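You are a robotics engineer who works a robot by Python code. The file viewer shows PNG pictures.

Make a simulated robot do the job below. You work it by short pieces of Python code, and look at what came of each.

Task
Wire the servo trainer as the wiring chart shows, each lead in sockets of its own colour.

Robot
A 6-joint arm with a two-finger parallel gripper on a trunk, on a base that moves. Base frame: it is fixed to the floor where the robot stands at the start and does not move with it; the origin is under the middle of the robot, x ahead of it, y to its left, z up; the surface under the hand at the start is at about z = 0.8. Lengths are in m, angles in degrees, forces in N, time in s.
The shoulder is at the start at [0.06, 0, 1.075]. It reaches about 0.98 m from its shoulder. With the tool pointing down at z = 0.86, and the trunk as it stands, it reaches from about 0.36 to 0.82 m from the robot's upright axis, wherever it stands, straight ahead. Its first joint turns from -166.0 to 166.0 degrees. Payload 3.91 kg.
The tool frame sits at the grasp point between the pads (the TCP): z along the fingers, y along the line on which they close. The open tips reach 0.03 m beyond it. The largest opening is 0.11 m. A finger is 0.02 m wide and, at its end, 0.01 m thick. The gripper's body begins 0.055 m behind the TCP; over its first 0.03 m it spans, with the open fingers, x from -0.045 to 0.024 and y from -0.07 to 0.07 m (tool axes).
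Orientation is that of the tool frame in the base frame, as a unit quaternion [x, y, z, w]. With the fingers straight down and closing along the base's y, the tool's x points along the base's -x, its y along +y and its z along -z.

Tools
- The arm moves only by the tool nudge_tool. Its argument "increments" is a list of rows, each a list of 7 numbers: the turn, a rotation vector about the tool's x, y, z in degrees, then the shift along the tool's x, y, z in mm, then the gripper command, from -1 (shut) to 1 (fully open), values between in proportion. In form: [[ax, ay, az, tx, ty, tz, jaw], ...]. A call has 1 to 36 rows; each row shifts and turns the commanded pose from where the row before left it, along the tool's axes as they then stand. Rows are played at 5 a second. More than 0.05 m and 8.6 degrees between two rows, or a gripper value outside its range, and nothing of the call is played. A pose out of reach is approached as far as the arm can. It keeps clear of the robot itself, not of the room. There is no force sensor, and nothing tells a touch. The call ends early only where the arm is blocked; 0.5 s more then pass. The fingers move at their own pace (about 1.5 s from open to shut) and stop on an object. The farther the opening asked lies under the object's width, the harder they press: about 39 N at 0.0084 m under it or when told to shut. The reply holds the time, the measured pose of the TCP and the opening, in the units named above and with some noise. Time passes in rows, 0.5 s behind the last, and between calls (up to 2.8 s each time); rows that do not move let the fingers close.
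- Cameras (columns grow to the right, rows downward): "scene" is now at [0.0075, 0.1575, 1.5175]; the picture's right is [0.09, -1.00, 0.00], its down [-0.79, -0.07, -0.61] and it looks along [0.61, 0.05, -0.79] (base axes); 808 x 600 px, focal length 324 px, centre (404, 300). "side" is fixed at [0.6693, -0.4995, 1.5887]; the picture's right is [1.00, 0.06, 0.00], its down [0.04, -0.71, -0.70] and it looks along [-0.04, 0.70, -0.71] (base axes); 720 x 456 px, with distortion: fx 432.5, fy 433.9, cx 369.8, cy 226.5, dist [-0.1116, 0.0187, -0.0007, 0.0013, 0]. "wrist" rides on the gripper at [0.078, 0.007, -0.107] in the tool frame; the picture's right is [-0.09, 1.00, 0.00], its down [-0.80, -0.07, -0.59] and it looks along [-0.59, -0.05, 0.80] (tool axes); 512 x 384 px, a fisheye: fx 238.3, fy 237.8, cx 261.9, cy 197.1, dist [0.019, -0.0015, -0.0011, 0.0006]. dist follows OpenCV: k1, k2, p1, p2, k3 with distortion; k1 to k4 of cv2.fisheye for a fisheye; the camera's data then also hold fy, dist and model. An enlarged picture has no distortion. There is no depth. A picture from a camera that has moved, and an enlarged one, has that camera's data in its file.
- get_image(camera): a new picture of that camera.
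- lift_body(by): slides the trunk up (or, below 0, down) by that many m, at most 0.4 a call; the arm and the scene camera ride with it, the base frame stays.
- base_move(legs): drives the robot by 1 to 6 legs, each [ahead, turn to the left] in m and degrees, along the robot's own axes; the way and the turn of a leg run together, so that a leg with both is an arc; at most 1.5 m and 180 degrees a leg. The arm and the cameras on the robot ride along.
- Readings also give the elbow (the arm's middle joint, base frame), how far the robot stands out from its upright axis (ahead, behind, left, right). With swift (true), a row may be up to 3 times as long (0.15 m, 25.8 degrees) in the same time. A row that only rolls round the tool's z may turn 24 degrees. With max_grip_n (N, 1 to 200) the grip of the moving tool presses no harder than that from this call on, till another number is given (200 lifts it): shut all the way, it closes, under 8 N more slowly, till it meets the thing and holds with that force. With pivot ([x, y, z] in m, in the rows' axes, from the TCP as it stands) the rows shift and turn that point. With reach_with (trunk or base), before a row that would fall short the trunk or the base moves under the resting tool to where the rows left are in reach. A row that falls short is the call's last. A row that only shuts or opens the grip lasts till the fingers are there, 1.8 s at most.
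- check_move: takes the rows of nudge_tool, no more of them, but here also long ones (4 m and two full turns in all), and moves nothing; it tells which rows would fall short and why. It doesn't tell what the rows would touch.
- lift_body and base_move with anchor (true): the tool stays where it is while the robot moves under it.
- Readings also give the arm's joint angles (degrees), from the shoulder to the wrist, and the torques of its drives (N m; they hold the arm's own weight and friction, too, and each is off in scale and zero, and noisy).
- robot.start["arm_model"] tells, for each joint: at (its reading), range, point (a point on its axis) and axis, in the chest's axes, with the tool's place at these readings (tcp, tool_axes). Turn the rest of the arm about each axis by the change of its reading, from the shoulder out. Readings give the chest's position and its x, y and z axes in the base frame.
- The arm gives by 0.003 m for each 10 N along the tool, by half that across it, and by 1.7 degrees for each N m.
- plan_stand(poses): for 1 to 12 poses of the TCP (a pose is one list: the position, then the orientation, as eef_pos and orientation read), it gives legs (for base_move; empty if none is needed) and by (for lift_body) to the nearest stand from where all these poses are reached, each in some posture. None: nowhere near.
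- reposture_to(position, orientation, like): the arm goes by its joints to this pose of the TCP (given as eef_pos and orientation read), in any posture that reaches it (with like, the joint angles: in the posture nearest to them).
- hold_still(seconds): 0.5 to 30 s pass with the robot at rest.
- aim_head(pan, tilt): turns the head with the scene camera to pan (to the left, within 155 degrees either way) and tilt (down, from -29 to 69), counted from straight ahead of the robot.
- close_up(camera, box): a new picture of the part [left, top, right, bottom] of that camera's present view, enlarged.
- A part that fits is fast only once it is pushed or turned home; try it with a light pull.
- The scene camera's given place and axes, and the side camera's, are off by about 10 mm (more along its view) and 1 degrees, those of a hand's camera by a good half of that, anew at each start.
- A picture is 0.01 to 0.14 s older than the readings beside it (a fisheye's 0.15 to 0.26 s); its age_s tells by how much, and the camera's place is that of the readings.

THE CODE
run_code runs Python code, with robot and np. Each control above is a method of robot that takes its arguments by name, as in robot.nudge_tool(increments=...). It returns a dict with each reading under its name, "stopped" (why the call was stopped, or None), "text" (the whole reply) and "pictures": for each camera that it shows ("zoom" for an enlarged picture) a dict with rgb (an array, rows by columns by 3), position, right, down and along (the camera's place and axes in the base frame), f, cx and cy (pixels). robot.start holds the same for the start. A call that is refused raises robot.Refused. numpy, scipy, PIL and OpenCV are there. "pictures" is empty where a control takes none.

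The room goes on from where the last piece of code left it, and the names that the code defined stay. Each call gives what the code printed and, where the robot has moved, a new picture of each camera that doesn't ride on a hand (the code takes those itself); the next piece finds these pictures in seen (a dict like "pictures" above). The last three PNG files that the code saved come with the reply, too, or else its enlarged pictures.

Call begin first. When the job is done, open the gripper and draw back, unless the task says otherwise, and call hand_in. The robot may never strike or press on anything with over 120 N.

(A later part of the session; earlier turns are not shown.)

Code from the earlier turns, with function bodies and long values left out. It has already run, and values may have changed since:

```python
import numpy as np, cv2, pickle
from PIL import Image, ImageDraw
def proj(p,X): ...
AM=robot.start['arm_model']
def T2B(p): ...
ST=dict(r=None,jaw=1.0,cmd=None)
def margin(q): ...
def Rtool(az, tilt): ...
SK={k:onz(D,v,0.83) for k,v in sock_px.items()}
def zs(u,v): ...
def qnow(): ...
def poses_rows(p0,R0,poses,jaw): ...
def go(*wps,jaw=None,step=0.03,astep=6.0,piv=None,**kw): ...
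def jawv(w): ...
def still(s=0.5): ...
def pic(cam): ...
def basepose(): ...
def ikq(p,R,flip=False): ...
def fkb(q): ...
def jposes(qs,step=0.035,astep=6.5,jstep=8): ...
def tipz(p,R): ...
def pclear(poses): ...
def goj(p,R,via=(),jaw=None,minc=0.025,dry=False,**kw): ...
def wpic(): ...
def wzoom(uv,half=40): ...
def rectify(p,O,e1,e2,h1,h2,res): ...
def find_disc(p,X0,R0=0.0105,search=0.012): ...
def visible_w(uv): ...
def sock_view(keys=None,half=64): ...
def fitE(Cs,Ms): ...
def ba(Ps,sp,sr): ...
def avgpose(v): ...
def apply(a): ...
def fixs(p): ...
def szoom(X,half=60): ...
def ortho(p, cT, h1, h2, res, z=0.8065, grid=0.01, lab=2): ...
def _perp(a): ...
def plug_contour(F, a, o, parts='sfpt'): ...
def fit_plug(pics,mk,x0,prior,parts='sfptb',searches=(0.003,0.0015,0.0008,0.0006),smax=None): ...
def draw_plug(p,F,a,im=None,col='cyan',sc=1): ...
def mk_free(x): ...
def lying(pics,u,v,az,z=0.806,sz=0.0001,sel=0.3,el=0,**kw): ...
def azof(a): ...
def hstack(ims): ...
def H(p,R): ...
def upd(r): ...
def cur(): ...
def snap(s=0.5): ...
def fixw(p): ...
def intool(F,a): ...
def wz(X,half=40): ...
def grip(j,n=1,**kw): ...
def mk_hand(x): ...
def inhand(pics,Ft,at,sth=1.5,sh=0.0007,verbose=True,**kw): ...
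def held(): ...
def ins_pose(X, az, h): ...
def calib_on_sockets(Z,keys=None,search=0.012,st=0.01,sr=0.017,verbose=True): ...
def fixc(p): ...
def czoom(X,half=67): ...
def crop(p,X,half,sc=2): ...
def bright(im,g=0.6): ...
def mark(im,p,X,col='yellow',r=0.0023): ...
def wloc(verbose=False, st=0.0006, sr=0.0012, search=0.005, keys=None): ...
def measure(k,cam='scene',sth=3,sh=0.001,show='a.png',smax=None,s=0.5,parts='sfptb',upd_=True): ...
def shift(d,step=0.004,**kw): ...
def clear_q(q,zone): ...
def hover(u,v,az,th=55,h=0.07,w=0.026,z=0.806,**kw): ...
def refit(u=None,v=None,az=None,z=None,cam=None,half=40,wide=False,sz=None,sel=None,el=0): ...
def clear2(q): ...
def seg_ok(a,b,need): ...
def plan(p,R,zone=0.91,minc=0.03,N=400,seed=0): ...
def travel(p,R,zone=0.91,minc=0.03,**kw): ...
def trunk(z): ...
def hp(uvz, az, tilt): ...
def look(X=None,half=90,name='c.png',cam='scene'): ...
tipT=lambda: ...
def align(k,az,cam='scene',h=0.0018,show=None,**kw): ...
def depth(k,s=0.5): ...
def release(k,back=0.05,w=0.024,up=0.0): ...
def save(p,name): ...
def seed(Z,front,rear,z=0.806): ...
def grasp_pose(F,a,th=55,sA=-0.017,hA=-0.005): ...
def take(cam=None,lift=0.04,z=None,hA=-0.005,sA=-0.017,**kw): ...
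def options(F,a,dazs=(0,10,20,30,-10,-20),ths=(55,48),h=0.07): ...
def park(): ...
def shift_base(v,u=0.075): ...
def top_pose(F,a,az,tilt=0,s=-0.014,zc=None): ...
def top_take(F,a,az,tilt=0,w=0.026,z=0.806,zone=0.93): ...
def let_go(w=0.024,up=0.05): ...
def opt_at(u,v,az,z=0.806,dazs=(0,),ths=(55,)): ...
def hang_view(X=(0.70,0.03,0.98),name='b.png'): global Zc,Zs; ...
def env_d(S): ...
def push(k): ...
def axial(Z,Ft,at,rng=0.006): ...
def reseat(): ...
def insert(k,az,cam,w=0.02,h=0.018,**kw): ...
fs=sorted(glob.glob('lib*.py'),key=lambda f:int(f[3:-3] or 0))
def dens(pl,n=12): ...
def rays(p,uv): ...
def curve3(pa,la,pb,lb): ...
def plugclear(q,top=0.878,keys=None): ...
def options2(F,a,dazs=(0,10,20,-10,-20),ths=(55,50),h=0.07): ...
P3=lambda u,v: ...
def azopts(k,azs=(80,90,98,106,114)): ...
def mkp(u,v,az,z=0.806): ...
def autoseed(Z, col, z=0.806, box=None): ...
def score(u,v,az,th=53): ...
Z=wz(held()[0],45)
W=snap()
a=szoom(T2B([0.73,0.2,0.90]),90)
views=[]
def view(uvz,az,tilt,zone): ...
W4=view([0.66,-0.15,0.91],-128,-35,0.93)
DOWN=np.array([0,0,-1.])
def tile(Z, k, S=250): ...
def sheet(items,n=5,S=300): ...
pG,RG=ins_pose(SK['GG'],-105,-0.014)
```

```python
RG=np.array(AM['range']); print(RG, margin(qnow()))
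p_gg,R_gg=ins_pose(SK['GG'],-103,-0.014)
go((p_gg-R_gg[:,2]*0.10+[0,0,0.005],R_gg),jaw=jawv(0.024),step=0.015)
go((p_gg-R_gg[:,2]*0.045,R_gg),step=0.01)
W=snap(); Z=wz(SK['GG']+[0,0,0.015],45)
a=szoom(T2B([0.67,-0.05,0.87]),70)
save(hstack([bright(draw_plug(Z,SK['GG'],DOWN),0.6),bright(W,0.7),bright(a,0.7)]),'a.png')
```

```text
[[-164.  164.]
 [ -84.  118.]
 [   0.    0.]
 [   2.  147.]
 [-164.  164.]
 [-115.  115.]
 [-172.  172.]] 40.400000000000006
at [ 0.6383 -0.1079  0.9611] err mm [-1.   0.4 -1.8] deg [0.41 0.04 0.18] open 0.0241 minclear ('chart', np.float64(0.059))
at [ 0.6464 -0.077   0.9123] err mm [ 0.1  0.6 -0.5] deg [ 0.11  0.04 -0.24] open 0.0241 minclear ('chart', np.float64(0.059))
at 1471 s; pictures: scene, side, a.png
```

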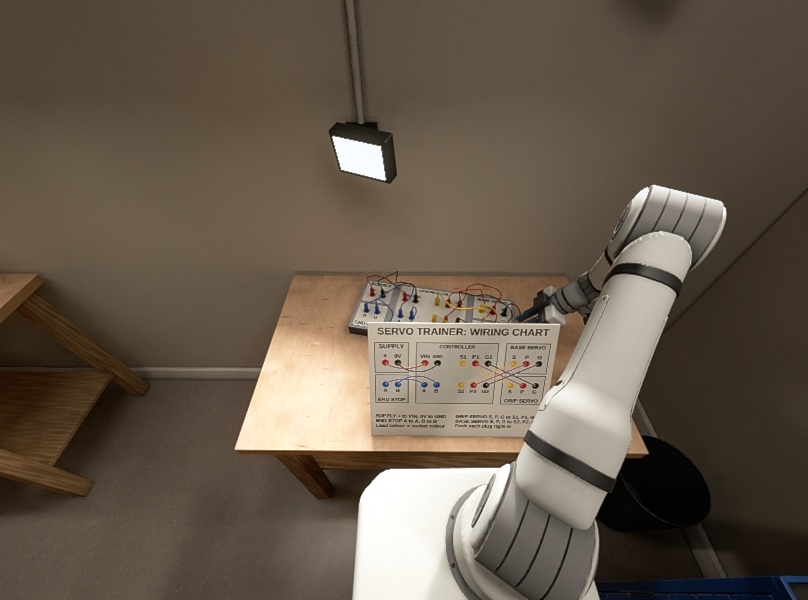

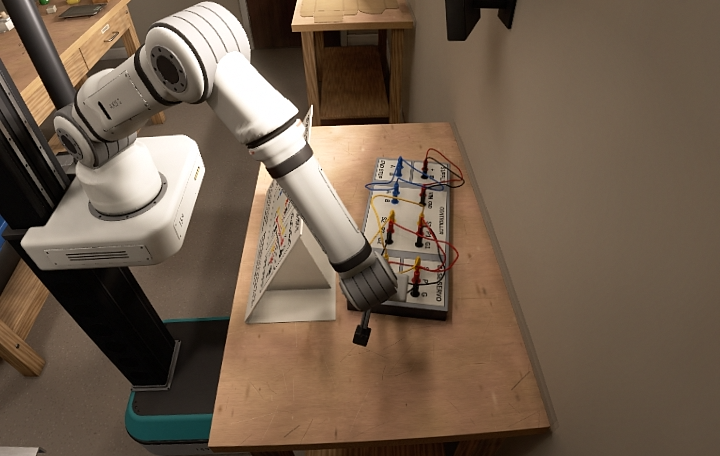

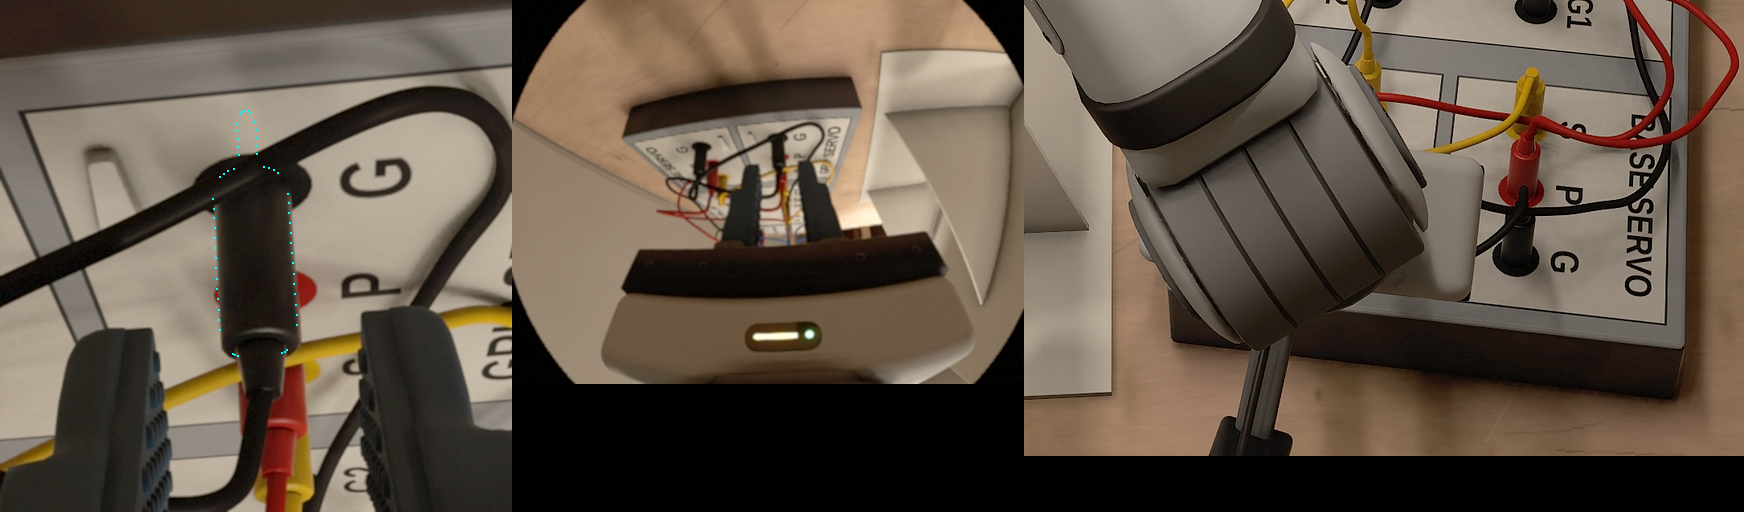

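```python
go((p_gg-R_gg[:,2]*0.015+[0,0,0.001],R_gg),(p_gg+[0,0,0.001],R_gg),step=0.005,minc=0.01)
snap(); Z0=wz(SK['GG']+[0,0,0.012],40); i0=bright(draw_plug(Z0,SK['GG'],DOWN),0.6)
Ft_,at_=intool(SK['GG'],DOWN); print(Ft_*1000,at_)
assert abs(Ft_[1])<0.0015
r=grip(-1); print('opening',r['opening'])
snap(); z0=cur()[0][2]; t0=ST['r']['joint torques'][1]
shift([0,0,-0.007],step=0.002); snap(); z1=cur()[0][2]; t1=ST['r']['joint torques'][1]
shift([0,0,0.008],step=0.003); snap(); z2=cur()[0][2]; t2=ST['r']['joint torques'][1]
print('z mm',np.round(np.array([z1-z0,z2-z0])*1000,2),'torque',t0,t1,t2)
Z1=wz(SK['GG']+[0,0,0.012],40); save(hstack([i0,bright(draw_plug(Z1,SK['GG'],DOWN),0.6)]),'a.png')
```

```text
at [ 0.6522 -0.0517  0.8784] err mm [0.  0.8 1.4] deg [-0.36 -0.09 -0.09] open 0.0241 minclear ('chart', np.float64(0.069))
[ 6.3514 -0.5603 42.4688] [ 0.5753 -0.0039  0.8179]
opening 0.0107
z mm [-0.84 -0.07] torque -32.73 -22.59 -35.54
at 1478 s; pictures: scene, side, a.png
```

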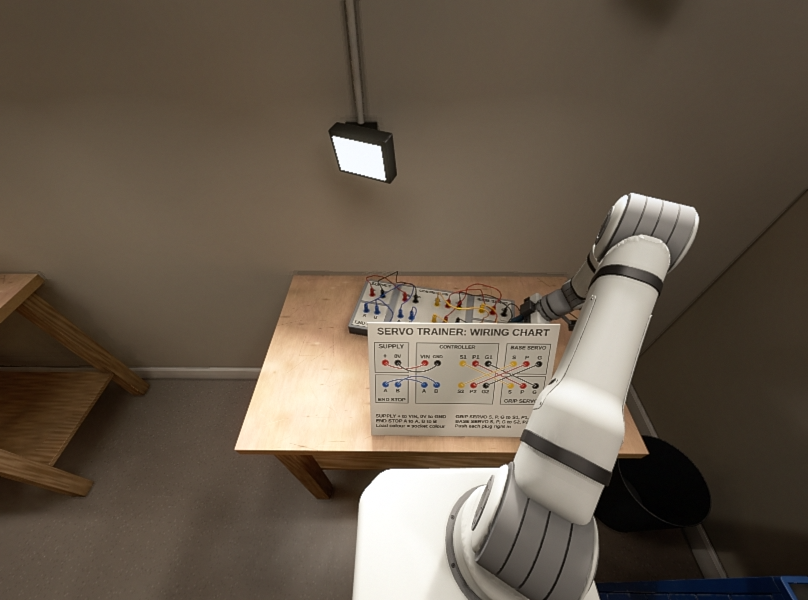

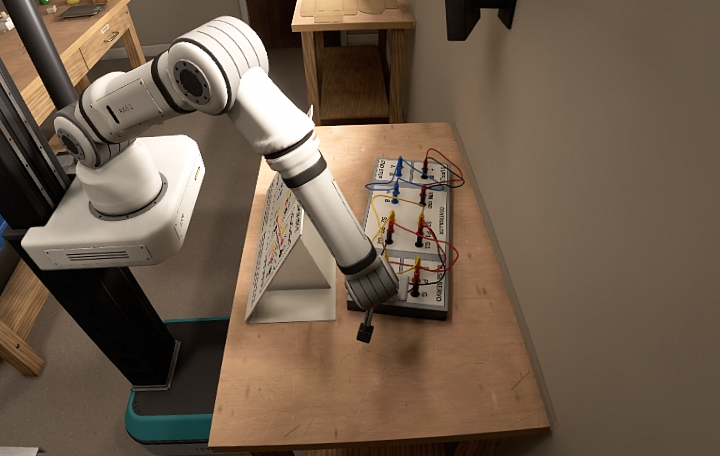

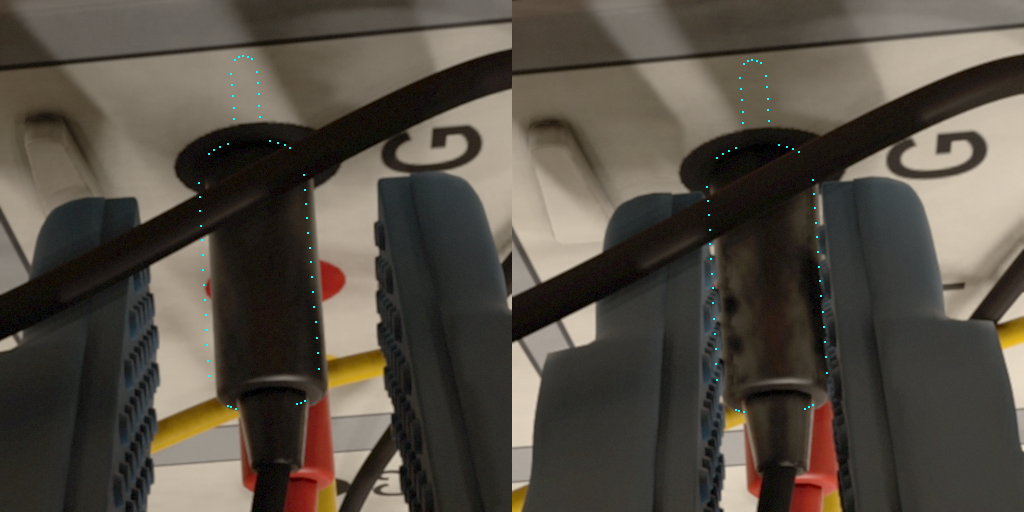

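```python
im=release('GG',back=0.05,w=0.022); print('opening',ST['r']['opening'])
assert ST['r']['opening']>0.018
p_,R_=cur(); go((p_-R_[:,2]*0.06+[0,0,0.01],R_),step=0.012)
W=snap(); save(hstack([im,bright(W,0.7)]),'a.png')
```

```text
opening 0.0219
at [ 0.639  -0.1144  0.9789] err mm [ 1.3 -1.3  0.5] deg [ 0.05 -0.04 -0.03] open 0.0219 minclear ('chart', np.float64(0.057))
at 1483 s; pictures: scene, side, a.png
```

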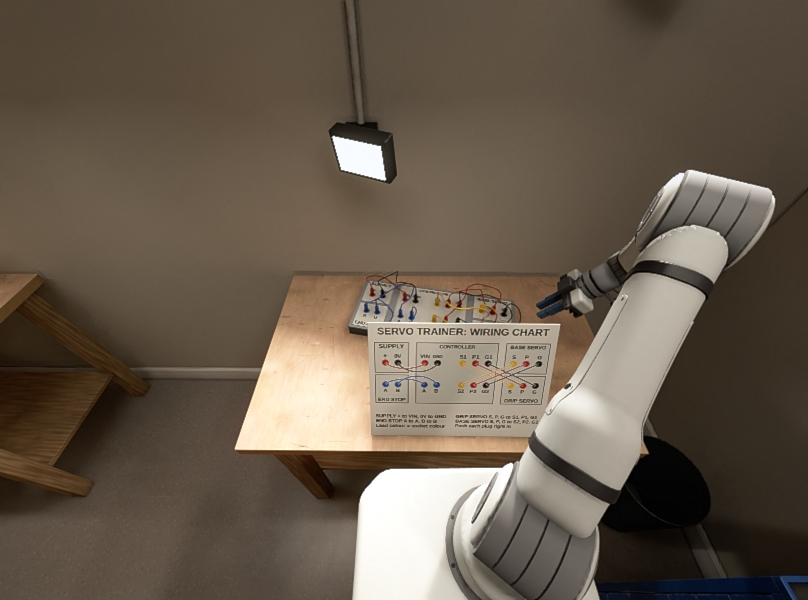

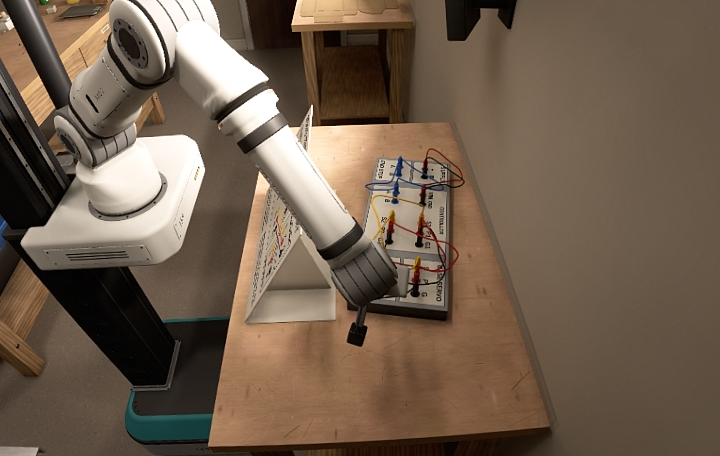

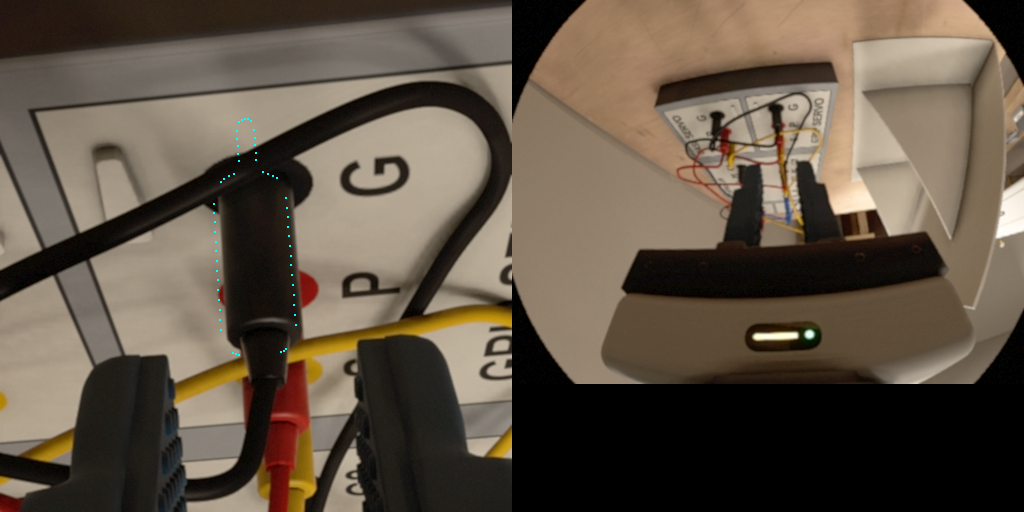

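```python
go((T2B([0.64,-0.19,1.08]),Rtool(-125,-20)),step=0.02)
travel(T2B([0.58,-0.22,1.20]),Rtool(165,0),zone=0.99)
go((T2B([0.40,-0.20,1.27]),Rtool(155,0)),step=0.02)
grip(1); still(2)
print(ST['r']['opening'])
a=szoom(T2B([0.745,0.14,0.88]),125); b=czoom(T2B([0.45,0.135,0.93]),105)
save(hstack([bright(a,0.8),bright(b,0.9)]),'a.png')
a1=szoom(T2B([0.715,0.05,0.89]),85); a2=szoom(T2B([0.76,0.31,0.88]),62)
save(hstack([bright(a1,0.75),bright(a2,0.8)]),'b.png')
save(bright(czoom(T2B([0.77,0.15,0.87]),95),0.8),'c.png')
```

```text
at [ 0.6386 -0.19    1.0784] err mm [-1.4  0.  -1.6] deg [-0.5   0.06  0.04] open 0.0219 minclear ('chart', np.float64(0.058))
at [ 0.5807 -0.2211  1.2006] err mm [ 0.7 -1.1  0.6] deg [0.   0.   0.12] open 0.0219 minclear ('chart', np.float64(0.126))
at [ 0.3977 -0.2005  1.2691] err mm [-2.3 -0.5 -0.9] deg [-0.02 -0.11 -0.18] open 0.0219 minclear ('chart', np.float64(0.212))
0.1099
at 1493 s; pictures: scene, side, a.png, b.png, c.png
```

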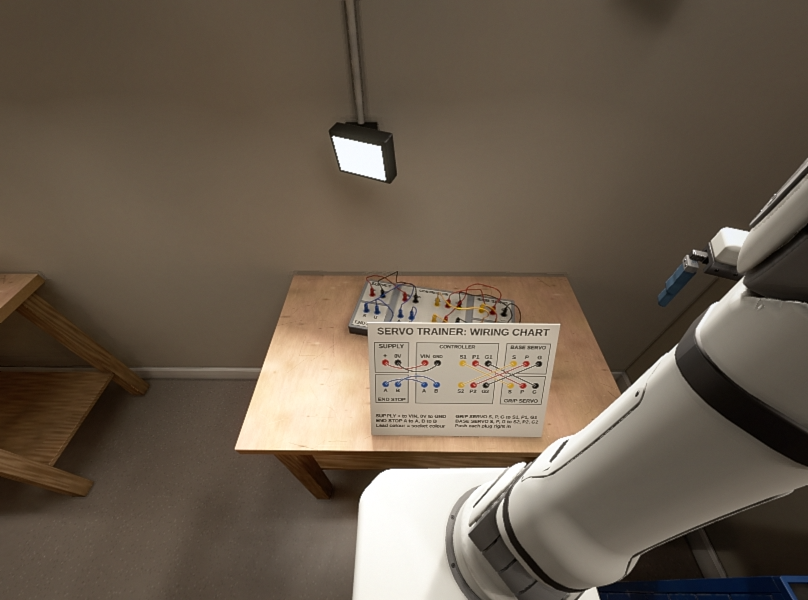

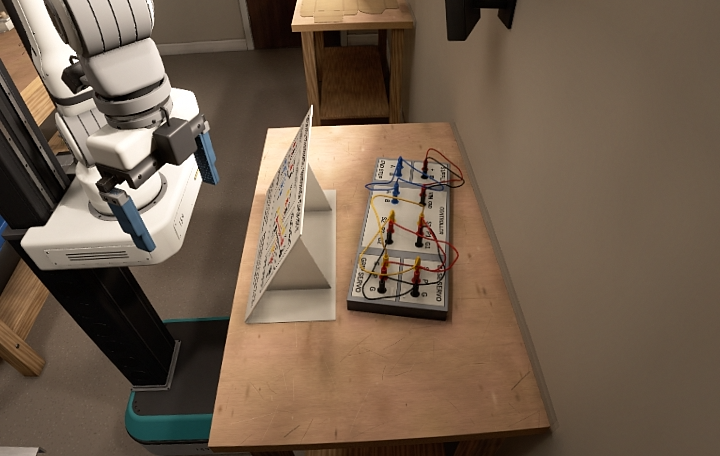

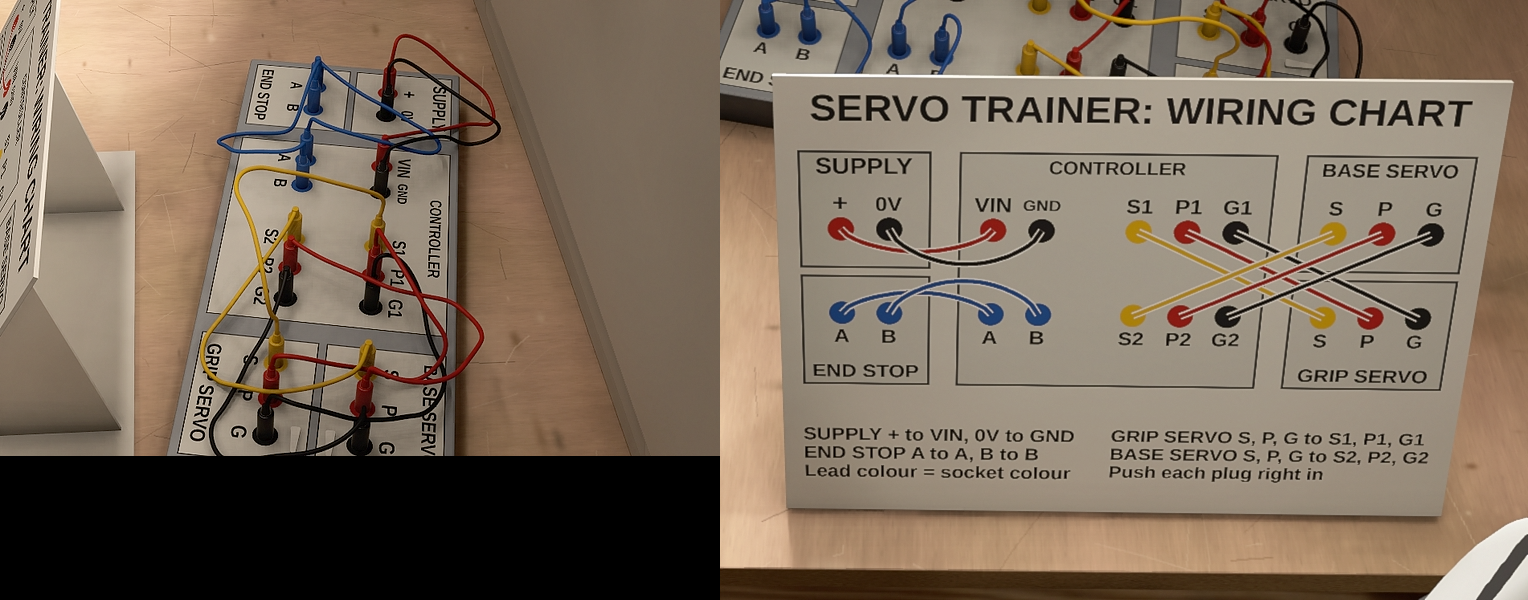

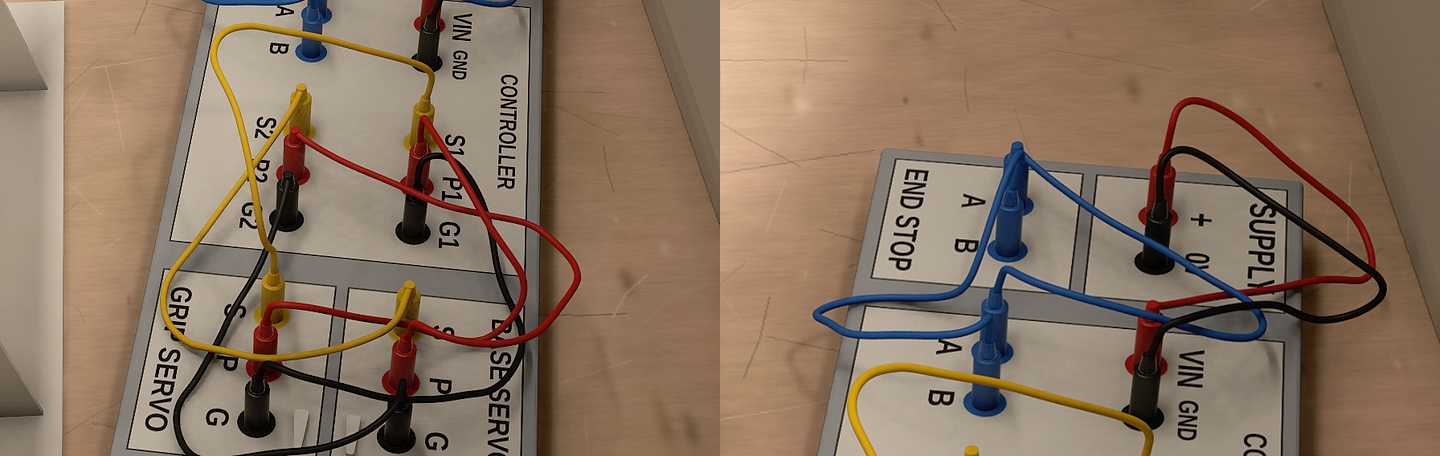

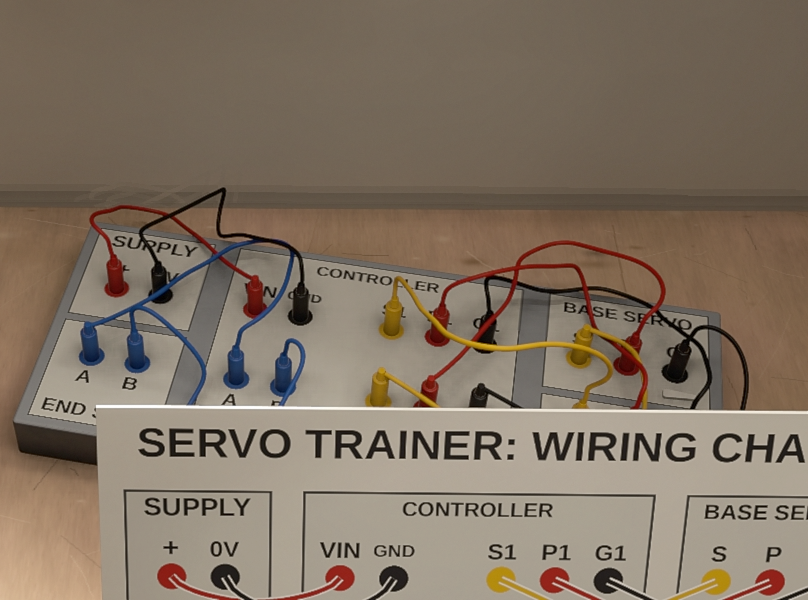

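Request:
hand_in()

```text
Handed in.
```

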